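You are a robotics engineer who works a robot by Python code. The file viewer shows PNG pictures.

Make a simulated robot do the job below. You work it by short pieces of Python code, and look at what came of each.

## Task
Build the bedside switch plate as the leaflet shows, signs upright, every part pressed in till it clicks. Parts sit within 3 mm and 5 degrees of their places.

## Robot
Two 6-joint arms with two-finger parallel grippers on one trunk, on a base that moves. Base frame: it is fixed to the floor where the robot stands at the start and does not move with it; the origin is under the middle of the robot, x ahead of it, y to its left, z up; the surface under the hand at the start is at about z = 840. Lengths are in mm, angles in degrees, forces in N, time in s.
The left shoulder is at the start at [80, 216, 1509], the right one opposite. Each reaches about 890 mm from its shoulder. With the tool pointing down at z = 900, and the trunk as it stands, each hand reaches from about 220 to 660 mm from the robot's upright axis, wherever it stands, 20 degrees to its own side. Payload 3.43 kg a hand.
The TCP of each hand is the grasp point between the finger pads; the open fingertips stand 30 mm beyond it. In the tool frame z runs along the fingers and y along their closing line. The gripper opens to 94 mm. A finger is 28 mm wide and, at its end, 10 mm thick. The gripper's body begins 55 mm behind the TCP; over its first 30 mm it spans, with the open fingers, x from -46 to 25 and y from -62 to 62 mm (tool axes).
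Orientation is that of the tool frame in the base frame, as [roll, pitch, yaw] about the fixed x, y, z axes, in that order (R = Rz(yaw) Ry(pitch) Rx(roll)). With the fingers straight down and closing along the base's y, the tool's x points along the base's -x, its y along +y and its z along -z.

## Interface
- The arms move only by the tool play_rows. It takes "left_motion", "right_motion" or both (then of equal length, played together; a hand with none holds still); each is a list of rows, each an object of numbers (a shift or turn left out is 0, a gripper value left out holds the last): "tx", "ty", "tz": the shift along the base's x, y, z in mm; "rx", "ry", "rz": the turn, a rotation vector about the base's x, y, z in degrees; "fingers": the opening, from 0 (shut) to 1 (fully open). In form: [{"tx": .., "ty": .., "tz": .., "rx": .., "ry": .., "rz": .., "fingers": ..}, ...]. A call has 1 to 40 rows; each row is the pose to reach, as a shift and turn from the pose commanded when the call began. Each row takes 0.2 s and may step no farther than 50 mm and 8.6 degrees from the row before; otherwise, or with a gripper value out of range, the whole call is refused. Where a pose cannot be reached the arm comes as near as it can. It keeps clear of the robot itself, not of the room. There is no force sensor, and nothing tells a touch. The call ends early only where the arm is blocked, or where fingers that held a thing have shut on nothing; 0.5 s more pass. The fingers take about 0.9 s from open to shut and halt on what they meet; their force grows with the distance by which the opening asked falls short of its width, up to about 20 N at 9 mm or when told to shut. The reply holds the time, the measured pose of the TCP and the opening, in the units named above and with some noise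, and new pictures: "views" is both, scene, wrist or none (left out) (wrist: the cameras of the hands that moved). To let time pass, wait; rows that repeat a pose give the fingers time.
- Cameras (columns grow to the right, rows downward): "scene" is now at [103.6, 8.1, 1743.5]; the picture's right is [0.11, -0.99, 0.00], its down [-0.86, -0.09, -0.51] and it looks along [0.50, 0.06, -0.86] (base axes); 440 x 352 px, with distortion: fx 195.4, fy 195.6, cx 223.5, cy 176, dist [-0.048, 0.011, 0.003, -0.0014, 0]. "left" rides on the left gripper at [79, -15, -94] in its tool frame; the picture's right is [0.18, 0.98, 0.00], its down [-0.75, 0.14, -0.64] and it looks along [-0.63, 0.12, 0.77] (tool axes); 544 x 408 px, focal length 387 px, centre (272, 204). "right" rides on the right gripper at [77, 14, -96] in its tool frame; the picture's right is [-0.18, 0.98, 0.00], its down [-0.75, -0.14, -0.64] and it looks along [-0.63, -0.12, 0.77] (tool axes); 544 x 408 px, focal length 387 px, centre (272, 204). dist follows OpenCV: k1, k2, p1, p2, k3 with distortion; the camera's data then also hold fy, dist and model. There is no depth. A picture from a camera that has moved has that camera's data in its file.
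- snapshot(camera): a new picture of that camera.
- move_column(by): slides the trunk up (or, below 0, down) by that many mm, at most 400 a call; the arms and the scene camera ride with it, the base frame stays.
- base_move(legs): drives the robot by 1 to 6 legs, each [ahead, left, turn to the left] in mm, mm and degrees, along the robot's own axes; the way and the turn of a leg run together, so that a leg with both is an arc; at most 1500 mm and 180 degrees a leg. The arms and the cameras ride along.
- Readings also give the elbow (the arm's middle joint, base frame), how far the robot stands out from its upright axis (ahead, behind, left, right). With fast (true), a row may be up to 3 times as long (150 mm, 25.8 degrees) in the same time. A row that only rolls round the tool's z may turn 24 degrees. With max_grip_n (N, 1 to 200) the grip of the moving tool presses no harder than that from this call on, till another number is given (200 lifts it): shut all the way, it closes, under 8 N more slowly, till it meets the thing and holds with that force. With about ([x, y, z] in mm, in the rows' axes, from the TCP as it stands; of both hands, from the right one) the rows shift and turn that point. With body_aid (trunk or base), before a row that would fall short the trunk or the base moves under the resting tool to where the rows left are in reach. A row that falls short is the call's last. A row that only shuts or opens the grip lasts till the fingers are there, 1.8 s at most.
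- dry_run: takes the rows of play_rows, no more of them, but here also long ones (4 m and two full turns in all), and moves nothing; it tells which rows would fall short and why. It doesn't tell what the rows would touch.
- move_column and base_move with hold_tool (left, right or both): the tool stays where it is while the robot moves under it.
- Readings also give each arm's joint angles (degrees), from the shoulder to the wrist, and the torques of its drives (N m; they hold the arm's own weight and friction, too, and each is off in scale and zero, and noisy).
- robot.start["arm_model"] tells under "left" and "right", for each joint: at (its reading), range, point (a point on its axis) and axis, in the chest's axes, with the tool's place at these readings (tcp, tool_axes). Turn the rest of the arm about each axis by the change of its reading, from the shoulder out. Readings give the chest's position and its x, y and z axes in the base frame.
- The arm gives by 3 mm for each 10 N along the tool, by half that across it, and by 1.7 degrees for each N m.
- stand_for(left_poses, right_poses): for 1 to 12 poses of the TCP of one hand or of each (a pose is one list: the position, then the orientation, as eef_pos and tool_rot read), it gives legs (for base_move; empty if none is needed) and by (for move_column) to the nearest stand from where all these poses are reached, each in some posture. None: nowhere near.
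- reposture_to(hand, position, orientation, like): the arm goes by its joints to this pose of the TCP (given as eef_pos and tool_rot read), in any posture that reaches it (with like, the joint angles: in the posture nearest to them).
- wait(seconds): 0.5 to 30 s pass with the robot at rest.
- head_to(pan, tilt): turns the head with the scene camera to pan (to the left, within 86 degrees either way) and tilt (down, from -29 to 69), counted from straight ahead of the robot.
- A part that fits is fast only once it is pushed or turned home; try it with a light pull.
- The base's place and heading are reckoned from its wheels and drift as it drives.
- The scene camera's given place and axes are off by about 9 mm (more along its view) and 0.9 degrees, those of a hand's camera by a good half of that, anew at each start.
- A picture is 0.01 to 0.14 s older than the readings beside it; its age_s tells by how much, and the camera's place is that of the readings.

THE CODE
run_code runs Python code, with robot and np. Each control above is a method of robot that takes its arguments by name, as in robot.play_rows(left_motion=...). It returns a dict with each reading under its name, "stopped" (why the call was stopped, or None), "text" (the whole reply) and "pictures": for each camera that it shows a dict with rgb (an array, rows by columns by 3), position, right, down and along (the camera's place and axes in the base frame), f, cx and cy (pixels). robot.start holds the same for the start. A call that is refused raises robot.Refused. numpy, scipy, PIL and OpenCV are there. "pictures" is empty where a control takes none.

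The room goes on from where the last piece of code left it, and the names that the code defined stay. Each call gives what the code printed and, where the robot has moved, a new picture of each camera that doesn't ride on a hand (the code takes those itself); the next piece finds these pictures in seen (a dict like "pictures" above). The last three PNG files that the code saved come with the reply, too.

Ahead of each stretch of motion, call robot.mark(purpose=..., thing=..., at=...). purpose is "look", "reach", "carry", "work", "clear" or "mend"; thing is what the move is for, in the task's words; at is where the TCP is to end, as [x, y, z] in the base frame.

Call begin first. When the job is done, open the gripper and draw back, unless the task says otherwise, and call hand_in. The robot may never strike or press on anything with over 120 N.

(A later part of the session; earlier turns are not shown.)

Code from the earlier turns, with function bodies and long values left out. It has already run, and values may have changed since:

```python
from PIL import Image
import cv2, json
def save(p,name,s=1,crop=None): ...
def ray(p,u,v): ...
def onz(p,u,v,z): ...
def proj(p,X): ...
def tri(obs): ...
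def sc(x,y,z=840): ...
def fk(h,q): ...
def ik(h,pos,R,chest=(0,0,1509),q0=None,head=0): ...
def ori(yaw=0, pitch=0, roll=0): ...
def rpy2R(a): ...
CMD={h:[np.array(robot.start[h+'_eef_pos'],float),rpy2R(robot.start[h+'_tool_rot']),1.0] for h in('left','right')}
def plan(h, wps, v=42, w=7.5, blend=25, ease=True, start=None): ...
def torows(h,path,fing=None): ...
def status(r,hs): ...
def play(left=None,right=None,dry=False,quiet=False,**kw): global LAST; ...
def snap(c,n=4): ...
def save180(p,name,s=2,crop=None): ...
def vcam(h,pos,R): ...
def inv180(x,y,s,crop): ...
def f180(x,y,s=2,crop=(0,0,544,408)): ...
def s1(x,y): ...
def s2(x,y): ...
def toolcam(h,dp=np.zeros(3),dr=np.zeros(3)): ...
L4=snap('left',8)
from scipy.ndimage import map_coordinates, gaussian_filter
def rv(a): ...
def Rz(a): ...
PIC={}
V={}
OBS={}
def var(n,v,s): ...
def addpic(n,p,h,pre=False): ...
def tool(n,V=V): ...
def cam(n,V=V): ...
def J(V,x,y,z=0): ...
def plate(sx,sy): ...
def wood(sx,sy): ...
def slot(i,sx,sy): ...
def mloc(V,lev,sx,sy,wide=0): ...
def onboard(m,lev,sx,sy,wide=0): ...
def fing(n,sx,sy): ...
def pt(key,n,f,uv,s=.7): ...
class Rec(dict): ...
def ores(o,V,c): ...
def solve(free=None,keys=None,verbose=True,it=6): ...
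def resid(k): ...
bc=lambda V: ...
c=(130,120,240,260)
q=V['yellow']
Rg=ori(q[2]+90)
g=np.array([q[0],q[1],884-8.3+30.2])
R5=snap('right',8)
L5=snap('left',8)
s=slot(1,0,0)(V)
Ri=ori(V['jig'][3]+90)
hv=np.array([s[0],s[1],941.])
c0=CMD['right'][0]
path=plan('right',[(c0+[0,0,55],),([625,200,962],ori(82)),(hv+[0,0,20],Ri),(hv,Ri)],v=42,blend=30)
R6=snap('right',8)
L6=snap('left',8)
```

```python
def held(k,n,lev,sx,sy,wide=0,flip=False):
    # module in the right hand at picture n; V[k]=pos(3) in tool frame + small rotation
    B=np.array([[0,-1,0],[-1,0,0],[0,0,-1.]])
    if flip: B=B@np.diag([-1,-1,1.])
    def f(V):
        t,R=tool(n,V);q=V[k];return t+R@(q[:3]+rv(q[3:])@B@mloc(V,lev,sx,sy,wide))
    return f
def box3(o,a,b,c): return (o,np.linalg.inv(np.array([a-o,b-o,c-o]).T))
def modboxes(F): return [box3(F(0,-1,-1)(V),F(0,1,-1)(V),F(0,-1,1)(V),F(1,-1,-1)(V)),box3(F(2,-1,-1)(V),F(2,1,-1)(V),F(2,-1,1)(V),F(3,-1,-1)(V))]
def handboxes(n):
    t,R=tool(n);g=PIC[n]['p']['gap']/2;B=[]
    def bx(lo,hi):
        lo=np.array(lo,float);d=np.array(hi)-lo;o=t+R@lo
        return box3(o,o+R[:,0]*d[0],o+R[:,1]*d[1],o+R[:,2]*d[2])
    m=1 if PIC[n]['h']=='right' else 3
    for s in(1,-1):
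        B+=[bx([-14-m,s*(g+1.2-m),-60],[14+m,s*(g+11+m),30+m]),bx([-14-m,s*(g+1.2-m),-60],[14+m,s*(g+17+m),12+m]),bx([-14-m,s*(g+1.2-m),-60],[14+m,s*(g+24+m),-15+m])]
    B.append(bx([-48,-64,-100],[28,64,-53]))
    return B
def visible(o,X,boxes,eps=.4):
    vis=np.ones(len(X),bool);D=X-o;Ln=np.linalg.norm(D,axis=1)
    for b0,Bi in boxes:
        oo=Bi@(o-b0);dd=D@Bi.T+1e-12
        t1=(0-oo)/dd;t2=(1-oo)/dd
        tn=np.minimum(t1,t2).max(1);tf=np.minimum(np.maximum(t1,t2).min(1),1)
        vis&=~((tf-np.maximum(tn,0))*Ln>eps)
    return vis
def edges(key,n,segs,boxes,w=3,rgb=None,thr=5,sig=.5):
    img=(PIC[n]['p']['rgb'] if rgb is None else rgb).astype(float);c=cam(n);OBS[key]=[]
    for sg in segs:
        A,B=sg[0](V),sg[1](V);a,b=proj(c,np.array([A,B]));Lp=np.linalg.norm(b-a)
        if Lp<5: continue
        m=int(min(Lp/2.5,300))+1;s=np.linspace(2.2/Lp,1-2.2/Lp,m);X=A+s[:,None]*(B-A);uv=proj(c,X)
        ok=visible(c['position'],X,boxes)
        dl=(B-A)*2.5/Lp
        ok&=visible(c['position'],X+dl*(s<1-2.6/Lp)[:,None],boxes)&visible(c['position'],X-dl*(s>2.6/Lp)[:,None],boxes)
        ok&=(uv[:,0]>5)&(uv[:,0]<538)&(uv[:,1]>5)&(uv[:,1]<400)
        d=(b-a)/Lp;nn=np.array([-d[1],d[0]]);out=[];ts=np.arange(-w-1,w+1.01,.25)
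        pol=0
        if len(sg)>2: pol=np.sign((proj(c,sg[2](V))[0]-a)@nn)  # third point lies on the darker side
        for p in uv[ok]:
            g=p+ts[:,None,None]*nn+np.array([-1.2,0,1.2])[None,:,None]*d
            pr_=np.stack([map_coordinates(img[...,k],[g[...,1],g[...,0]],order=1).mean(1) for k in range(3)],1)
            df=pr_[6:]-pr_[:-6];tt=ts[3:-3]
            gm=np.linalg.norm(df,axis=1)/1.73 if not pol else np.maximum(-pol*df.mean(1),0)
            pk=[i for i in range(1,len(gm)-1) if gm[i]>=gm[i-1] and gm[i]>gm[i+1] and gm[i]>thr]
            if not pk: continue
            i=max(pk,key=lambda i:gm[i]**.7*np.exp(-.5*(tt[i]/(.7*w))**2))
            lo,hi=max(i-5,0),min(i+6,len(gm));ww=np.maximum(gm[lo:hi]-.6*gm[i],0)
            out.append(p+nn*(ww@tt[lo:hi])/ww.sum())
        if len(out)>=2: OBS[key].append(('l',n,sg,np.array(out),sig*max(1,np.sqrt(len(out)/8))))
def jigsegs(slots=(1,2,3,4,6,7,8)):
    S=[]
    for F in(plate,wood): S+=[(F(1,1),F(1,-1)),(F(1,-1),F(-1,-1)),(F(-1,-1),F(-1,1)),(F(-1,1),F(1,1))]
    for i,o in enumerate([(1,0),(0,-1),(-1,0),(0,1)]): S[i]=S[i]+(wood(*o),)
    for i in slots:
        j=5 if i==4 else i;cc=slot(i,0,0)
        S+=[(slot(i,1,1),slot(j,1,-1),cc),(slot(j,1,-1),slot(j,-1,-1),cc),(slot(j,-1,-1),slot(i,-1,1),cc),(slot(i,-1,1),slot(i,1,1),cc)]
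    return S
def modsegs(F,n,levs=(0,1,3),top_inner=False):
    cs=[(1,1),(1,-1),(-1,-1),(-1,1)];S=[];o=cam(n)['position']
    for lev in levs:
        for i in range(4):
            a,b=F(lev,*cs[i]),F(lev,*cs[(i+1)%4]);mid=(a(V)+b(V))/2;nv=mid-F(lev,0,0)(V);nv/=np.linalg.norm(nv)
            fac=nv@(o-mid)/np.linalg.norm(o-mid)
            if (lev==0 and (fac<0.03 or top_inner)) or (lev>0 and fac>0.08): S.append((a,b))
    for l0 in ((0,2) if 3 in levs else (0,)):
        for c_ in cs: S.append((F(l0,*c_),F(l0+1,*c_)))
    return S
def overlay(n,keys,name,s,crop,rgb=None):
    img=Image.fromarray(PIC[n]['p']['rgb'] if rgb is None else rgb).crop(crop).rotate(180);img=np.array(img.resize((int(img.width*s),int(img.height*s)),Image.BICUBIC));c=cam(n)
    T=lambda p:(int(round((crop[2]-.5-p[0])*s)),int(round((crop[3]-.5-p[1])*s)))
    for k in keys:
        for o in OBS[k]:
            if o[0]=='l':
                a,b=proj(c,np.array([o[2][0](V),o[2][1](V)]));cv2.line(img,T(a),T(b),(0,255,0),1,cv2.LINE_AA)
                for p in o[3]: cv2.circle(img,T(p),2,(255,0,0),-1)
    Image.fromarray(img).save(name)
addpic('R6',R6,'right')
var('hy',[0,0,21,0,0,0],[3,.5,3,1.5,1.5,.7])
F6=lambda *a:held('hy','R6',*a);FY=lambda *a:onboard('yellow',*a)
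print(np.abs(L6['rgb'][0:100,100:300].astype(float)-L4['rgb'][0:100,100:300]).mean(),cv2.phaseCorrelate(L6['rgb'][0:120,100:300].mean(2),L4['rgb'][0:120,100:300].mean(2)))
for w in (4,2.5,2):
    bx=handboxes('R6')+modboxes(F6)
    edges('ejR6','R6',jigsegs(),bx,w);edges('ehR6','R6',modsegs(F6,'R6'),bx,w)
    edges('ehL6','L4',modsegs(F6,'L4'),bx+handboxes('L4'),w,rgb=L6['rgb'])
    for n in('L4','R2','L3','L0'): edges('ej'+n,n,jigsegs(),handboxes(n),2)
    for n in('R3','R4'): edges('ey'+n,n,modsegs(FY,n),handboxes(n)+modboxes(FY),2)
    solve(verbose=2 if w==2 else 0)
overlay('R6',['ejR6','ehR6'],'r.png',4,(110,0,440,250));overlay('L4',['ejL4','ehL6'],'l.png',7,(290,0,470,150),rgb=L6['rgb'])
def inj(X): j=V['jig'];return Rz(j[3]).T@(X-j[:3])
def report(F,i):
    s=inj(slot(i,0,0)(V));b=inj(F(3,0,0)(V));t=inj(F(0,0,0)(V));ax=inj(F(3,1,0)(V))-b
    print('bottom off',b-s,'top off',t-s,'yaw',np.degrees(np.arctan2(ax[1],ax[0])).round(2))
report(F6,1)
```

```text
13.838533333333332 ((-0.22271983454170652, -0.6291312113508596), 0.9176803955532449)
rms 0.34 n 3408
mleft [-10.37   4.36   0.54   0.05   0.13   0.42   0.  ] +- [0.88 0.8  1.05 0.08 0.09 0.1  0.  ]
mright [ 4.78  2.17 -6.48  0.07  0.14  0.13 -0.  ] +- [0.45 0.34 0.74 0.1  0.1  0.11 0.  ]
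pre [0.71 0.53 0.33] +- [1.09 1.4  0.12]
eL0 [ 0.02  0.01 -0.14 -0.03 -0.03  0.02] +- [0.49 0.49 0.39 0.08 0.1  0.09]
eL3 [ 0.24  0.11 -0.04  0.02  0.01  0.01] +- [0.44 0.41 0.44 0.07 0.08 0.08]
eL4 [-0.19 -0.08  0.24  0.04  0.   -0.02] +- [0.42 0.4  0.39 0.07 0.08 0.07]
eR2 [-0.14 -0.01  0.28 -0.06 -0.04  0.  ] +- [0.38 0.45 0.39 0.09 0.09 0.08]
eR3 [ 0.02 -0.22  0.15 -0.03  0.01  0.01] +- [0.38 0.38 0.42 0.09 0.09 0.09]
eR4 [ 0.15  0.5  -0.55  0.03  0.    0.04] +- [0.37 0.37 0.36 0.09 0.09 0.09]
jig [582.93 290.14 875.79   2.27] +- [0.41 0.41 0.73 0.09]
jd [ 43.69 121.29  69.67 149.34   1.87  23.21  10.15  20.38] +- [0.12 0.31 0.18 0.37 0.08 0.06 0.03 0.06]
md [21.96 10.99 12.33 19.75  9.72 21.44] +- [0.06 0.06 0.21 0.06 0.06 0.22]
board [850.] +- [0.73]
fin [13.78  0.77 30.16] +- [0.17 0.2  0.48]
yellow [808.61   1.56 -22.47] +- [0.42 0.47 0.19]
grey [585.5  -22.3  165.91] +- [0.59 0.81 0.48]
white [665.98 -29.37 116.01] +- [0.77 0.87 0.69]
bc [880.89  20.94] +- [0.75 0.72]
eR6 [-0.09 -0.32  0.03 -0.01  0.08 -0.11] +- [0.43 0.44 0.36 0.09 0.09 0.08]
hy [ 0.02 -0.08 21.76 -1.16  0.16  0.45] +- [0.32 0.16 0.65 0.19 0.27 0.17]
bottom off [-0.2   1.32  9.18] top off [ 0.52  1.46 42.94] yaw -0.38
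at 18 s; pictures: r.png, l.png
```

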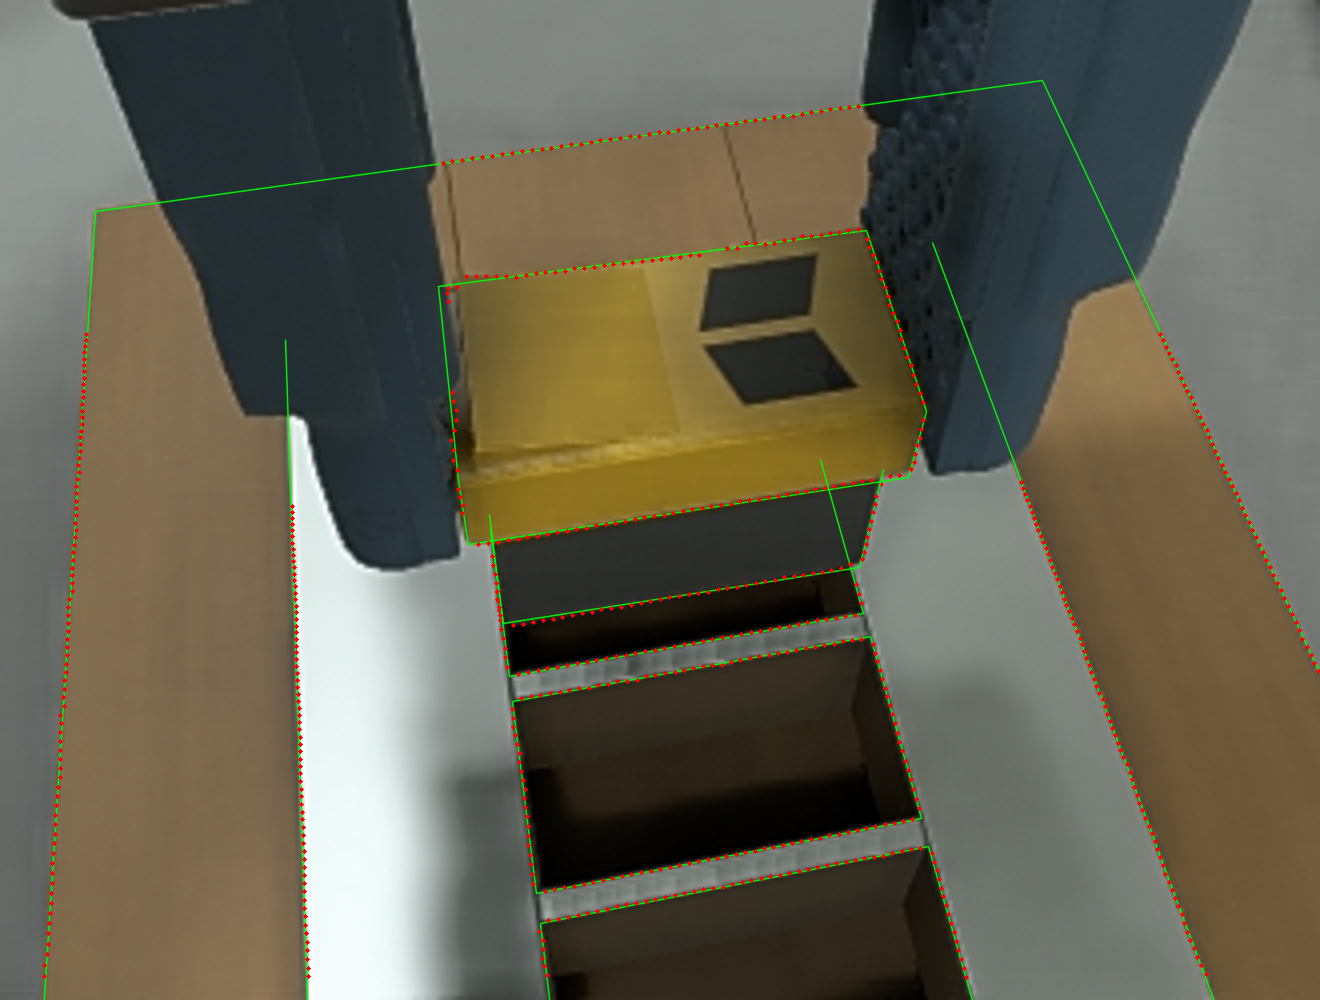

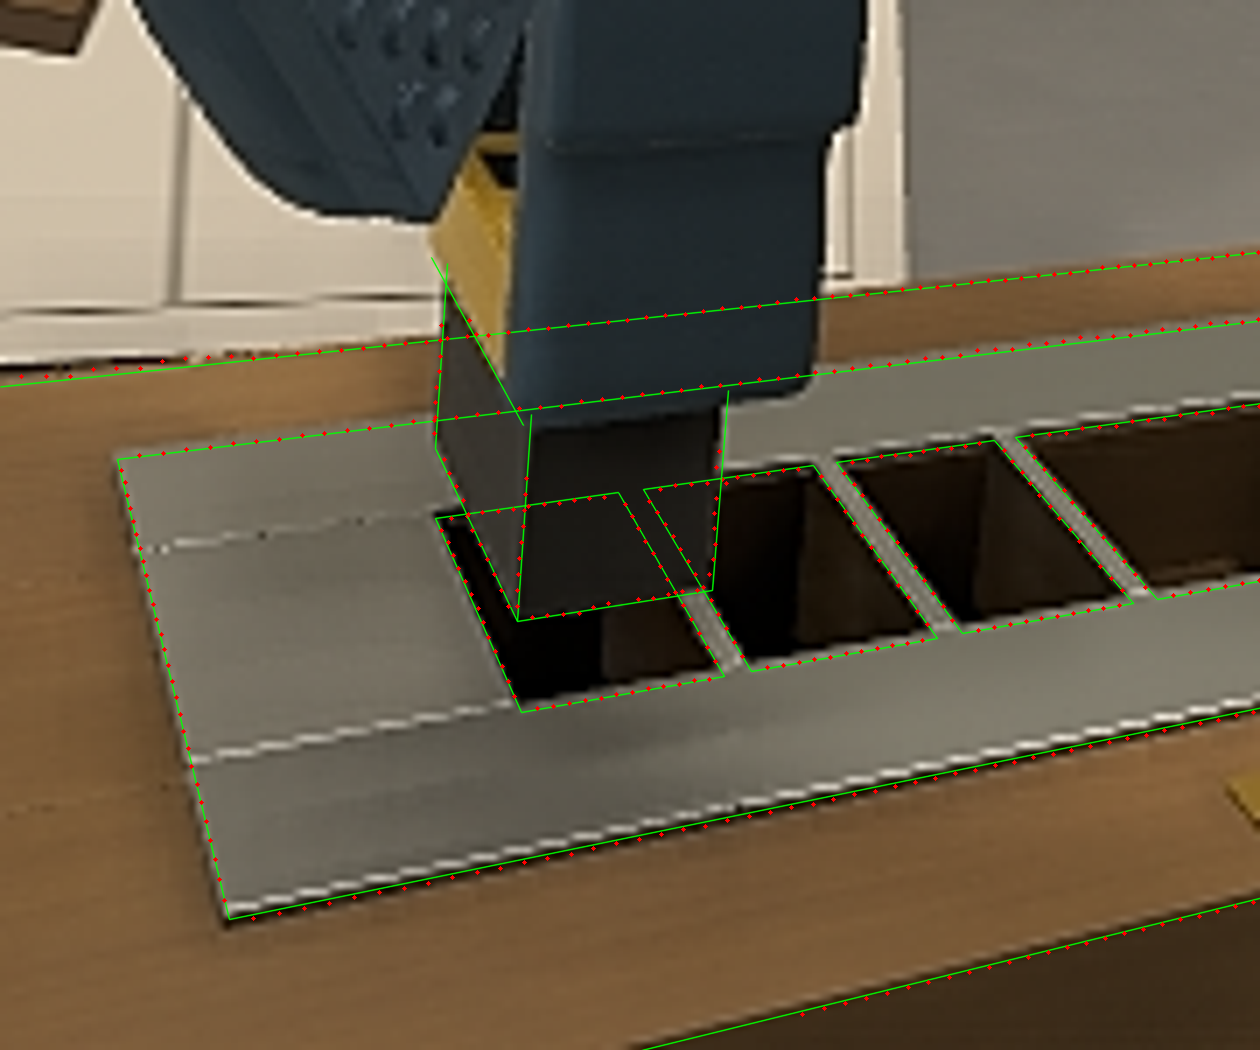

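```python
def modsegs(F,n,levs=(0,1,3),top_inner=False,rocker=True):
    cs=[(1,1),(1,-1),(-1,-1),(-1,1)];S=[];o=cam(n)['position']
    for lev in levs:
        for i in range(4):
            ca,cb=cs[i],cs[(i+1)%4]
            a,b=F(lev,*ca),F(lev,*cb);mid=(a(V)+b(V))/2;nv=mid-F(lev,0,0)(V);nv/=np.linalg.norm(nv)
            fac=nv@(o-mid)/np.linalg.norm(o-mid)
            if lev==0 and rocker:
                if i==2: continue
                a,b=F(0,max(ca[0],-.3),ca[1]),F(0,max(cb[0],-.3),cb[1])
            if (lev==0 and (fac<0.03 or top_inner)) or (lev>0 and fac>0.08): S.append((a,b))
    for l0 in ((0,2) if 3 in levs else (0,)):
        for c_ in cs:
            p=F(l0,*c_)(V);n1=F(l0,c_[0],0)(V)-F(l0,0,0)(V);n2=F(l0,0,c_[1])(V)-F(l0,0,0)(V)
            if (n1@(o-p))*(n2@(o-p))<0: S.append((F(l0,*c_),F(l0+1,*c_)))
    return S
addpic('L6',L6,'left');addpic('L5',L5,'left')
var('hy',[0,0,21.5,0,0,0],[3,.3,3,.3,1.,.3])
F5=lambda *a:held('hy','R5',*a)
for w in (2.5,2,2):
    bx=handboxes('R6')+modboxes(F6)
    edges('ejR6','R6',jigsegs(),bx,w);edges('ehR6','R6',modsegs(F6,'R6'),bx,w)
    edges('ehL6','L6',modsegs(F6,'L6'),bx+handboxes('L6'),w);edges('ejL6','L6',jigsegs(),bx+handboxes('L6'),w)
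    for n in('R3','R4'): edges('ey'+n,n,modsegs(FY,n),handboxes(n)+modboxes(FY),2)
    solve(verbose=0);report(F6,1)
solve(verbose=2)
overlay('R6',['ejR6','ehR6'],'r.png',8,(190,50,350,210));overlay('L6',['ejL6','ehL6'],'l.png',12,(340,35,430,135))
print(tool('R6')[0],CMD['right'][0])
```

```text
bottom off [-0.19  1.11  8.78] top off [ 0.13  1.2  42.89] yaw -0.04
bottom off [-0.19  1.16  8.75] top off [ 0.09  1.21 42.86] yaw -0.09
bottom off [-0.19  1.14  8.77] top off [ 0.08  1.19 42.89] yaw -0.1
rms 0.29 n 4112
mleft [-11.07   4.46   0.29   0.09   0.21   0.4    0.  ] +- [0.82 0.75 1.01 0.07 0.08 0.09 0.  ]
mright [ 5.04  2.24 -6.43  0.15  0.07  0.05 -0.  ] +- [0.45 0.33 0.74 0.1  0.1  0.1  0.  ]
pre [0.34 0.29 0.36] +- [1.06 1.33 0.11]
eL0 [ 0.01  0.01 -0.08 -0.   -0.04  0.02] +- [0.49 0.49 0.37 0.08 0.09 0.09]
eL3 [ 0.27  0.1  -0.07  0.    0.01  0.04] +- [0.43 0.39 0.42 0.07 0.08 0.07]
eL4 [-0.18 -0.01  0.31  0.03  0.01 -0.02] +- [0.35 0.34 0.34 0.06 0.07 0.07]
eR2 [ 0.18  0.24  0.12 -0.02  0.02 -0.01] +- [0.38 0.45 0.39 0.09 0.09 0.08]
eR3 [-0.07 -0.36  0.25 -0.02  0.    0.01] +- [0.38 0.38 0.43 0.09 0.09 0.1 ]
eR4 [ 0.18  0.4  -0.35  0.03 -0.01  0.02] +- [0.37 0.37 0.37 0.09 0.09 0.09]
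jig [582.82 290.08 876.22   2.32] +- [0.41 0.41 0.73 0.08]
jd [ 43.59 121.15  69.52 149.16   1.9   23.18  10.13  20.28] +- [0.12 0.31 0.18 0.37 0.07 0.06 0.03 0.06]
md [22.01 10.99 12.12 19.78  9.5  21.99] +- [0.07 0.06 0.22 0.07 0.07 0.25]
board [849.49] +- [0.73]
fin [13.8   0.81 30.22] +- [0.17 0.2  0.48]
yellow [808.83   1.51 -22.31] +- [0.42 0.47 0.2 ]
grey [586.06 -22.1  165.93] +- [0.58 0.8  0.49]
white [666.64 -29.17 116.02] +- [0.76 0.86 0.69]
bc [881.31  21.13] +- [0.75 0.72]
eR6 [-0.39 -0.3  -0.13  0.01  0.06 -0.07] +- [0.43 0.44 0.36 0.09 0.09 0.08]
hy [ 0.49  0.27 21.22 -0.4   0.04  0.16] +- [0.34 0.16 0.66 0.2  0.31 0.18]
eL6 [ 0.01 -0.08 -0.07  0.01  0.01 -0.05] +- [0.35 0.34 0.34 0.06 0.07 0.07]
[579.82 372.86 940.33] [579.26 371.6  941.  ]
at 18 s; pictures: r.png, l.png
```

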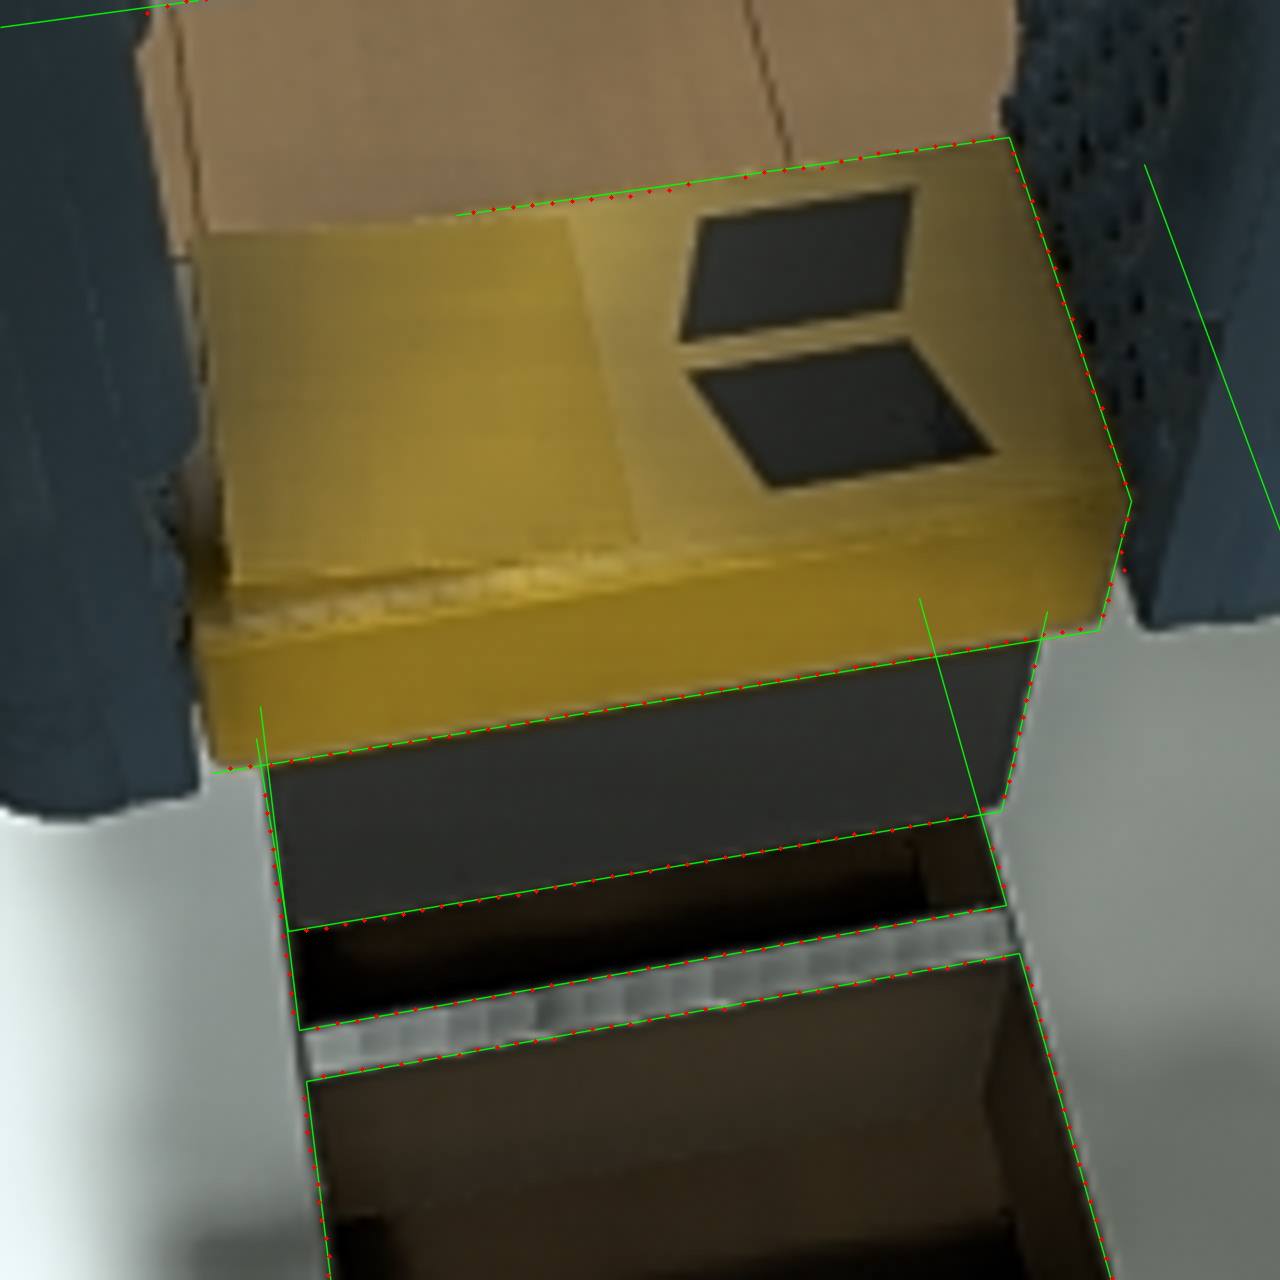

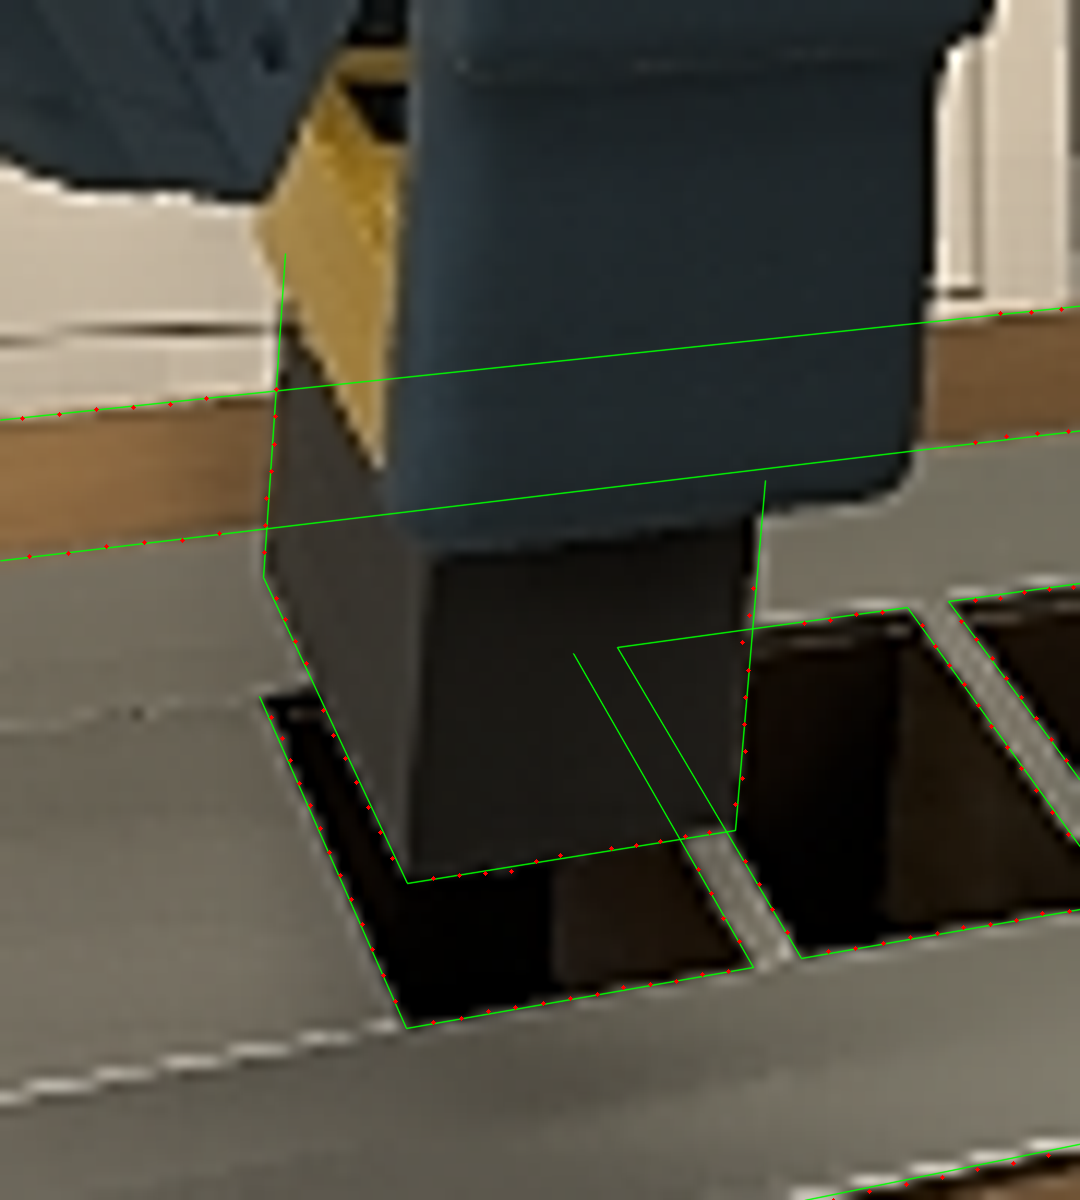

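```python
NP=[6];INST={}
def seated(k,lev,sx,sy,wide=0):
    def f(V):
        q=V[k];return J(V,*(q[:3]+rv(q[3:])@mloc(V,lev,sx,sy,wide)))
    return f
def instboxes():
    B=[]
    for k,wd in INST.items(): B+=modboxes(lambda *a:seated(k,*a,wide=wd))
    return B
def shots(n=8):
    NP[0]+=1;a,b='R%d'%NP[0],'L%d'%NP[0]
    addpic(a,snap('right',n),'right');addpic(b,snap('left',n),'left')
    return a,b
def measure(i,h0,wide=0,flip=False,rocker=True,names=None,hs=[3,.3,3,.3,1.,.3],ws=(4,2.5,2),draw=True,extra=None):
    a,b=names or shots();k='h'+a;var(k,h0,hs)
    F=lambda *x:held(k,a,*x,wide=wide,flip=flip)
    keys=['ej'+a,'eh'+a,'ej'+b,'eh'+b]
    for w in ws:
        bx=handboxes(a)+modboxes(F)+instboxes()+(extra(F) if extra else [])
        for n,bb in((a,bx),(b,bx+handboxes(b))):
            edges('ej'+n,n,jigsegs(),bb,w if n==a else min(w,2.5));edges('eh'+n,n,modsegs(F,n,rocker=rocker),bb+[box3(J(V,-60,-140,-30),J(V,60,-140,-30),J(V,-60,140,-30),J(V,-60,-140,0))],w if n==a else min(w,2.5))
        solve(free=['e'+a,'e'+b,k],keys=keys,verbose=0)
    print(a,'held',V[k],'e',V['e'+a],V['e'+b],'tool-cmd',tool(a)[0]-PIC[a]['p']['cmd'][0]);report(F,i)
    if draw:
        overlay(a,keys[:2],'r.png',5,(160,10,390,210))
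        u,v=proj(cam(b),slot(i,0,0)(V))[0].astype(int);overlay(b,keys[2:],'l.png',8,(u-65,v-35,u+65,v+65))
    s=inj(slot(i,0,0)(V))
    return a,b,k,inj(F(3,0,0)(V))-s
def jv(d): return Rz(V['jig'][3])@np.array(d,float)
c0,R0c,_=CMD['right']
d=jv([.19,-1.14,0])
robot.mark(purpose='carry',thing='yellow switch',at=(c0+d+[0,0,-13]).tolist())
r=play(right=[(c0+d+[0,0,-z],R0c,0.) for z in(2,5,7.5,10,13)])
a,b,k,off=measure(1,V['hy'],hs=[.5,.2,.5,.3,.7,.3])
```

```text
right t 19.5 pos [580.3, 370.2, 929.3] err [ 0.8  -0.27  1.3 ] rot [-179.9, -0.1, -87.4] roterr [-0.1  -0.1   0.29] gap 43.8 stopped None
   q [-23.1, 32.9, 0.0, 61.6, -0.1, -94.6, -39.0] tau [-0.05, 17.61, 0.11, 6.43, -0.08, -0.2, 0.1] chest [75.7, 77.3, 1428.2]
R7 held [ 0.48  0.27 21.15 -0.4   0.3   0.11] e [-0.47  0.04 -1.    0.01  0.03 -0.05] [ 0.18 -0.15 -0.37 -0.02  0.02 -0.05] tool-cmd [-0.11  0.78 -0.35]
bottom off [-0.65 -0.55 -3.84] top off [-0.41 -0.38 30.27] yaw 0.06
at 20 s; pictures: scene, r.png, l.png
```

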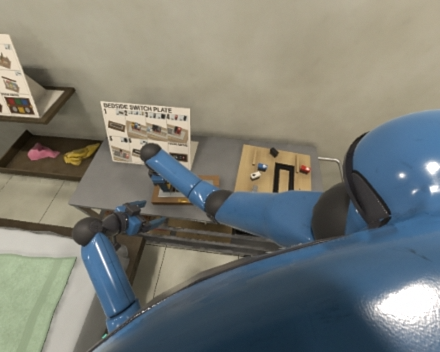

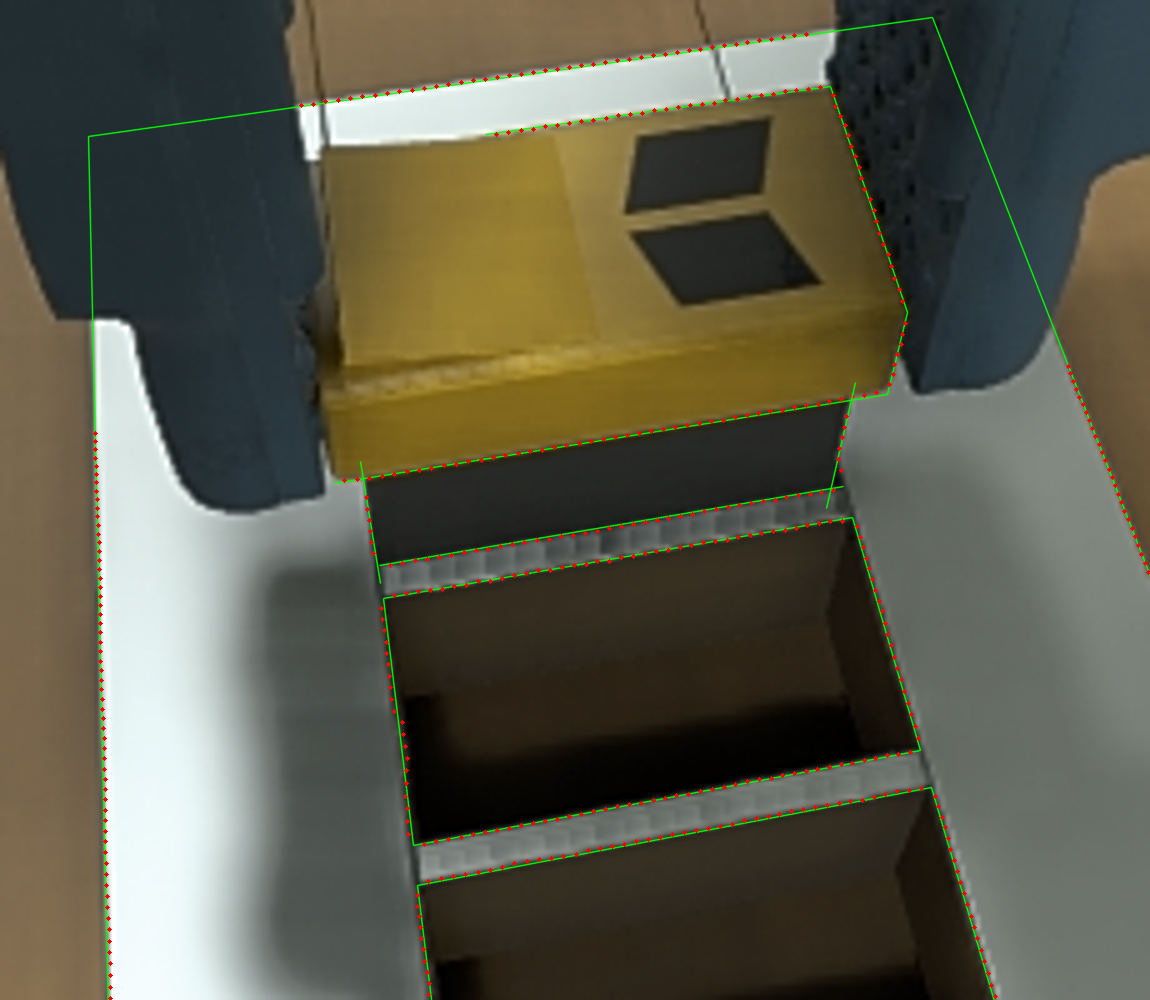

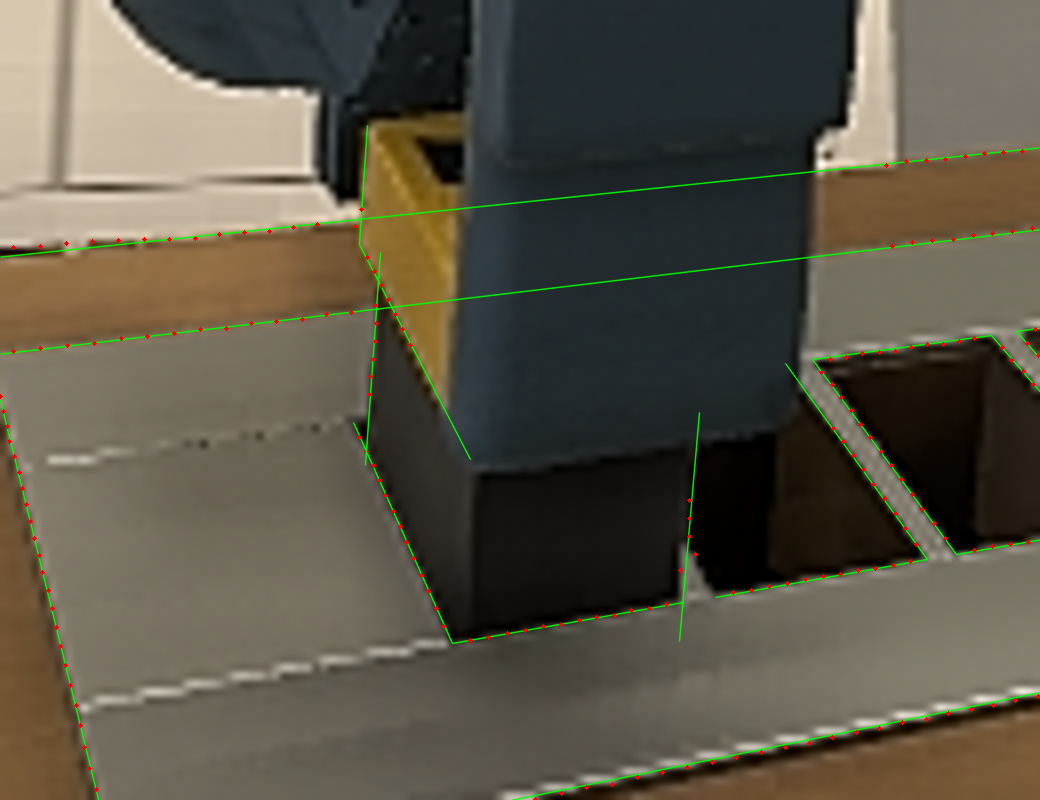

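```python
c0,R0c,_=CMD['right']
d=jv([.55,.45,0]);zseat=c0[2]-18.2
robot.mark(purpose='work',thing='yellow switch',at=(c0+d+[0,0,-18.2]).tolist())
r=play(right=[(c0+d+[0,0,-z],R0c,0.) for z in(4,9,13,16,19,22,24.2)])
a,b,k,off=measure(1,V[k],hs=[.5,.2,2,.3,.7,.3])
print('tip above plate',inj(fing(a,0,0)(V)))
```

```text
right t 21.2 pos [579.6, 372.2, 910.3] err [-0.43  1.26  6.5 ] rot [180.0, 0.0, -87.5] roterr [-0.    0.    0.19] gap 43.8 stopped None
   q [-23.0, 33.7, 0.0, 57.0, 0.0, -90.8, -39.0] tau [0.02, 12.22, 0.12, 2.94, -0.08, 0.41, 0.02] chest [73.9, 74.8, 1427.6]
R8 held [ 0.51  0.25 21.07 -0.3   0.25  0.08] e [-0.58 -0.31 -0.22  0.05 -0.03 -0.04] [ 0.71 -0.77 -0.64  0.06  0.06 -0.08] tool-cmd [-0.34  0.67  6.27]
bottom off [ -0.29  -0.15 -21.34] top off [-0.09 -0.03 12.78] yaw 0.04
tip above plate [ 0.16 81.61  3.63]
at 21 s; pictures: scene, r.png, l.png
```

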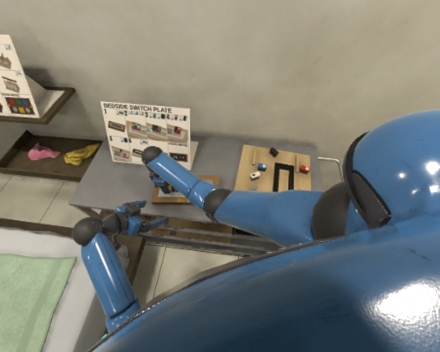

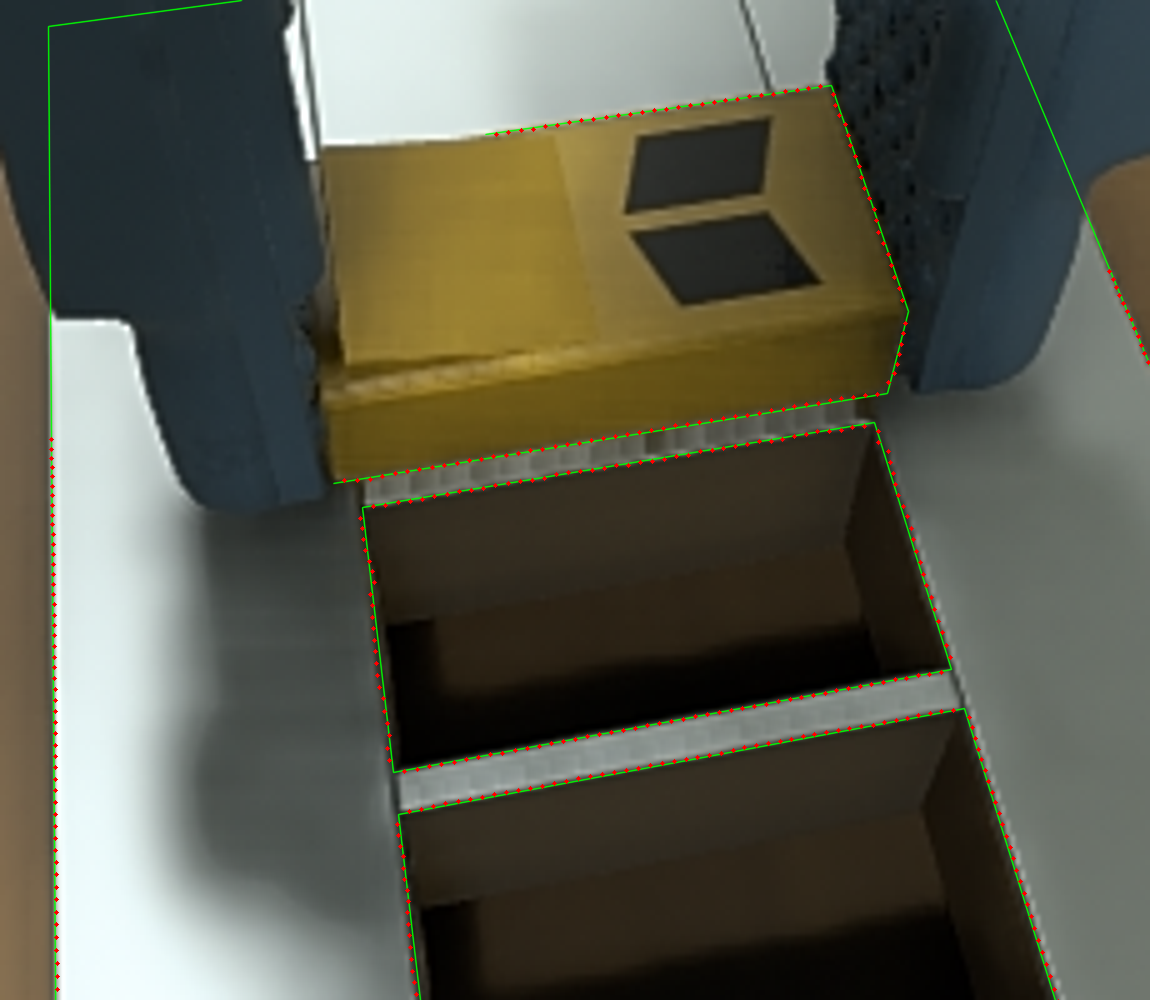

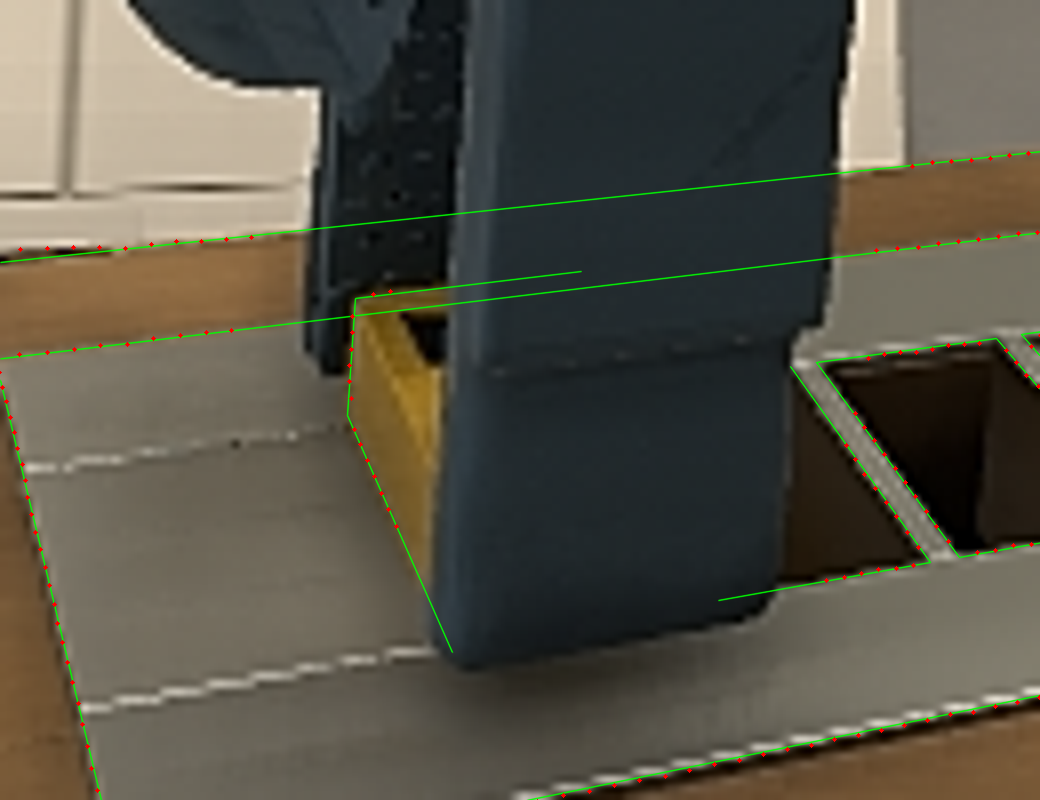

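```python
c0,R0c,_=CMD['right']
r=play(right=[(c0+[0,0,-z],R0c,0.) for z in(3,6)])
a,b,k,off=measure(1,V[k],hs=[.5,.2,2,.3,.7,.3])
print('tip above plate',inj(fing(a,0,0)(V)))
```

```text
right t 21.8 pos [579.5, 372.1, 910.1] err [-0.53  1.16 12.3 ] rot [-179.7, 0.0, -87.6] roterr [ 0.01 -0.3   0.09] gap 44.2 stopped None
   q [-23.0, 33.9, 0.0, 56.4, -0.1, -90.3, -39.0] tau [-0.76, 6.99, 0.16, 0.01, -0.03, 0.99, 0.06] chest [71.5, 73.1, 1428.0]
R9 held [ 0.48  0.17 21.12 -0.4  -0.1  -0.05] e [ 0.42 -0.42 -0.12  0.07  0.01 -0.01] [ 0.3  -0.07 -0.04  0.    0.03 -0.06] tool-cmd [-0.48  0.62 12.16]
bottom off [ -0.16   0.12 -21.49] top off [-0.05 -0.02 12.62] yaw 0.11
tip above plate [ 0.15 81.61  3.52]
at 22 s; pictures: scene, r.png, l.png
```

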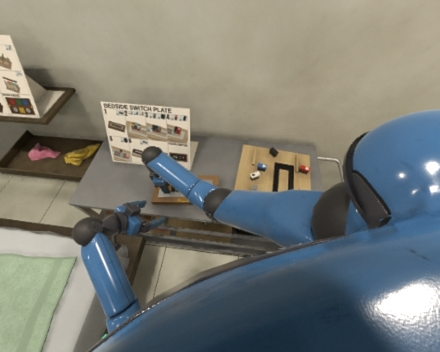

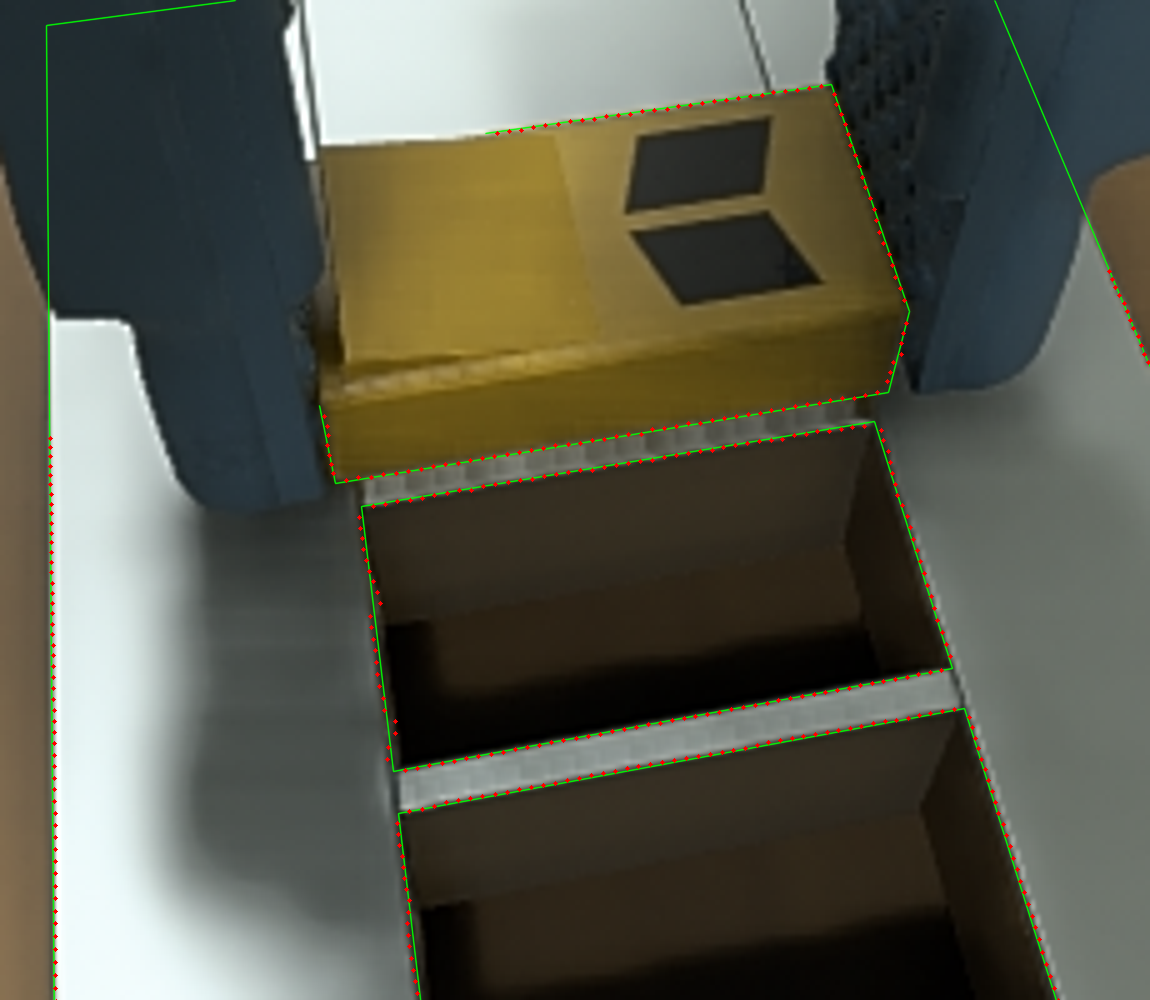

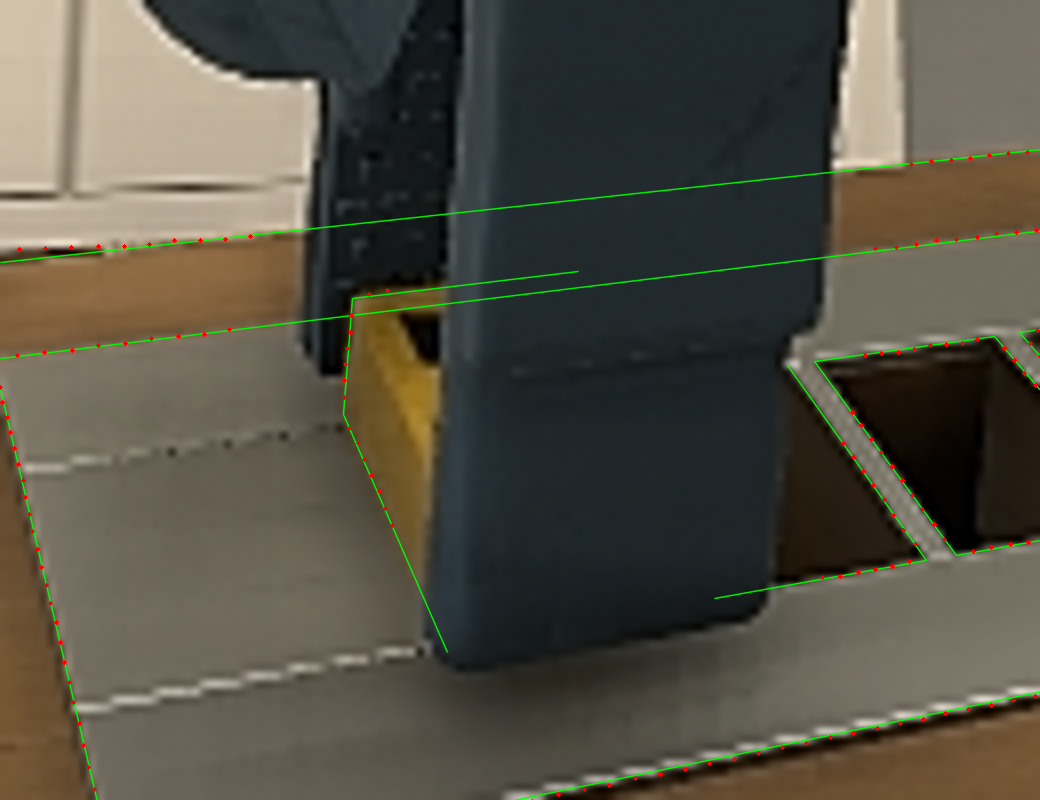

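```python
c0,R0c,_=CMD['right']
r=play(right=[(c0+[0,0,z],R0c,0.) for z in(6,12,15.2)])
a,b,k,off=measure(1,V[k],hs=[.5,.2,2,.3,.7,.3],draw=False)
print('tip above plate',inj(fing(a,0,0)(V)))
```

```text
right t 22.6 pos [579.7, 372.2, 910.2] err [-0.33  1.26 -2.8 ] rot [-179.8, -0.1, -87.5] roterr [-0.09 -0.2   0.19] gap 44.3 stopped None
   q [-23.1, 33.0, 0.0, 58.5, -0.1, -91.4, -39.0] tau [1.25, 19.35, 0.25, 8.27, -0.32, -0.53, -0.06] chest [78.0, 77.3, 1428.5]
R10 held [ 0.51  0.16 21.02 -0.48  0.01 -0.12] e [ 0.28 -0.43 -0.47  0.09  0.03 -0.05] [ 0.57  0.37 -0.08  0.02  0.01 -0.01] tool-cmd [-0.32  0.69 -3.01]
bottom off [ -0.15   0.02 -21.37] top off [ 0.07 -0.02 12.75] yaw 0.23
tip above plate [ 0.24 81.64  3.55]
at 23 s; pictures: scene
```

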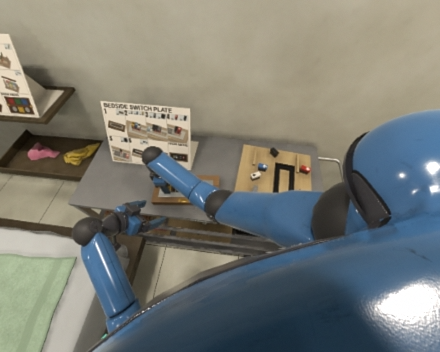

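```python
var('sy',[0,3.5*V['jd'][5],12.6,0,0,0],[1,1,2,1,1,1]);INST['sy']=0
def release(dz=-3,f=.68,thing=''):
    c0,Rc,_=CMD['right'];robot.mark(purpose='clear',thing=thing,at=(c0+[0,0,dz]).tolist())
    return play(right=[(c0+[0,0,dz],Rc,0.),(c0+[0,0,dz],Rc,f)],quiet=True)
r=release(thing='yellow switch');print(r['right_finger_gap'])
c0,Rc,_=CMD['right'];hv=np.array([719,-66,950.])
robot.mark(purpose='reach',thing='blue switch',at=hv.tolist())
r=play(right=plan('right',[(c0+[0,0,48],),([615,200,960],ori(55)),(hv,ori(-7))],blend=25))
a,b=shots()
save180(PIC[a]['p'],'r.png',2.5);save180(PIC[b]['p'],'l.png',4,(130,0,500,200))
```

```text
64.0
right t 27.5 pos [719.0, -68.0, 949.4] err [ 0.  -2.  -0.6] rot [-179.9, 0.2, 172.9] roterr [-0.12 -0.19 -0.1 ] gap 64.0 stopped None
   q [30.0, 18.6, 0.0, 88.6, -0.1, -107.0, 7.3] tau [-0.43, 13.42, 0.2, 6.68, 0.13, 0.1, 0.07] chest [75.5, 75.5, 1428.6]
at 27 s; pictures: scene, r.png, l.png
```

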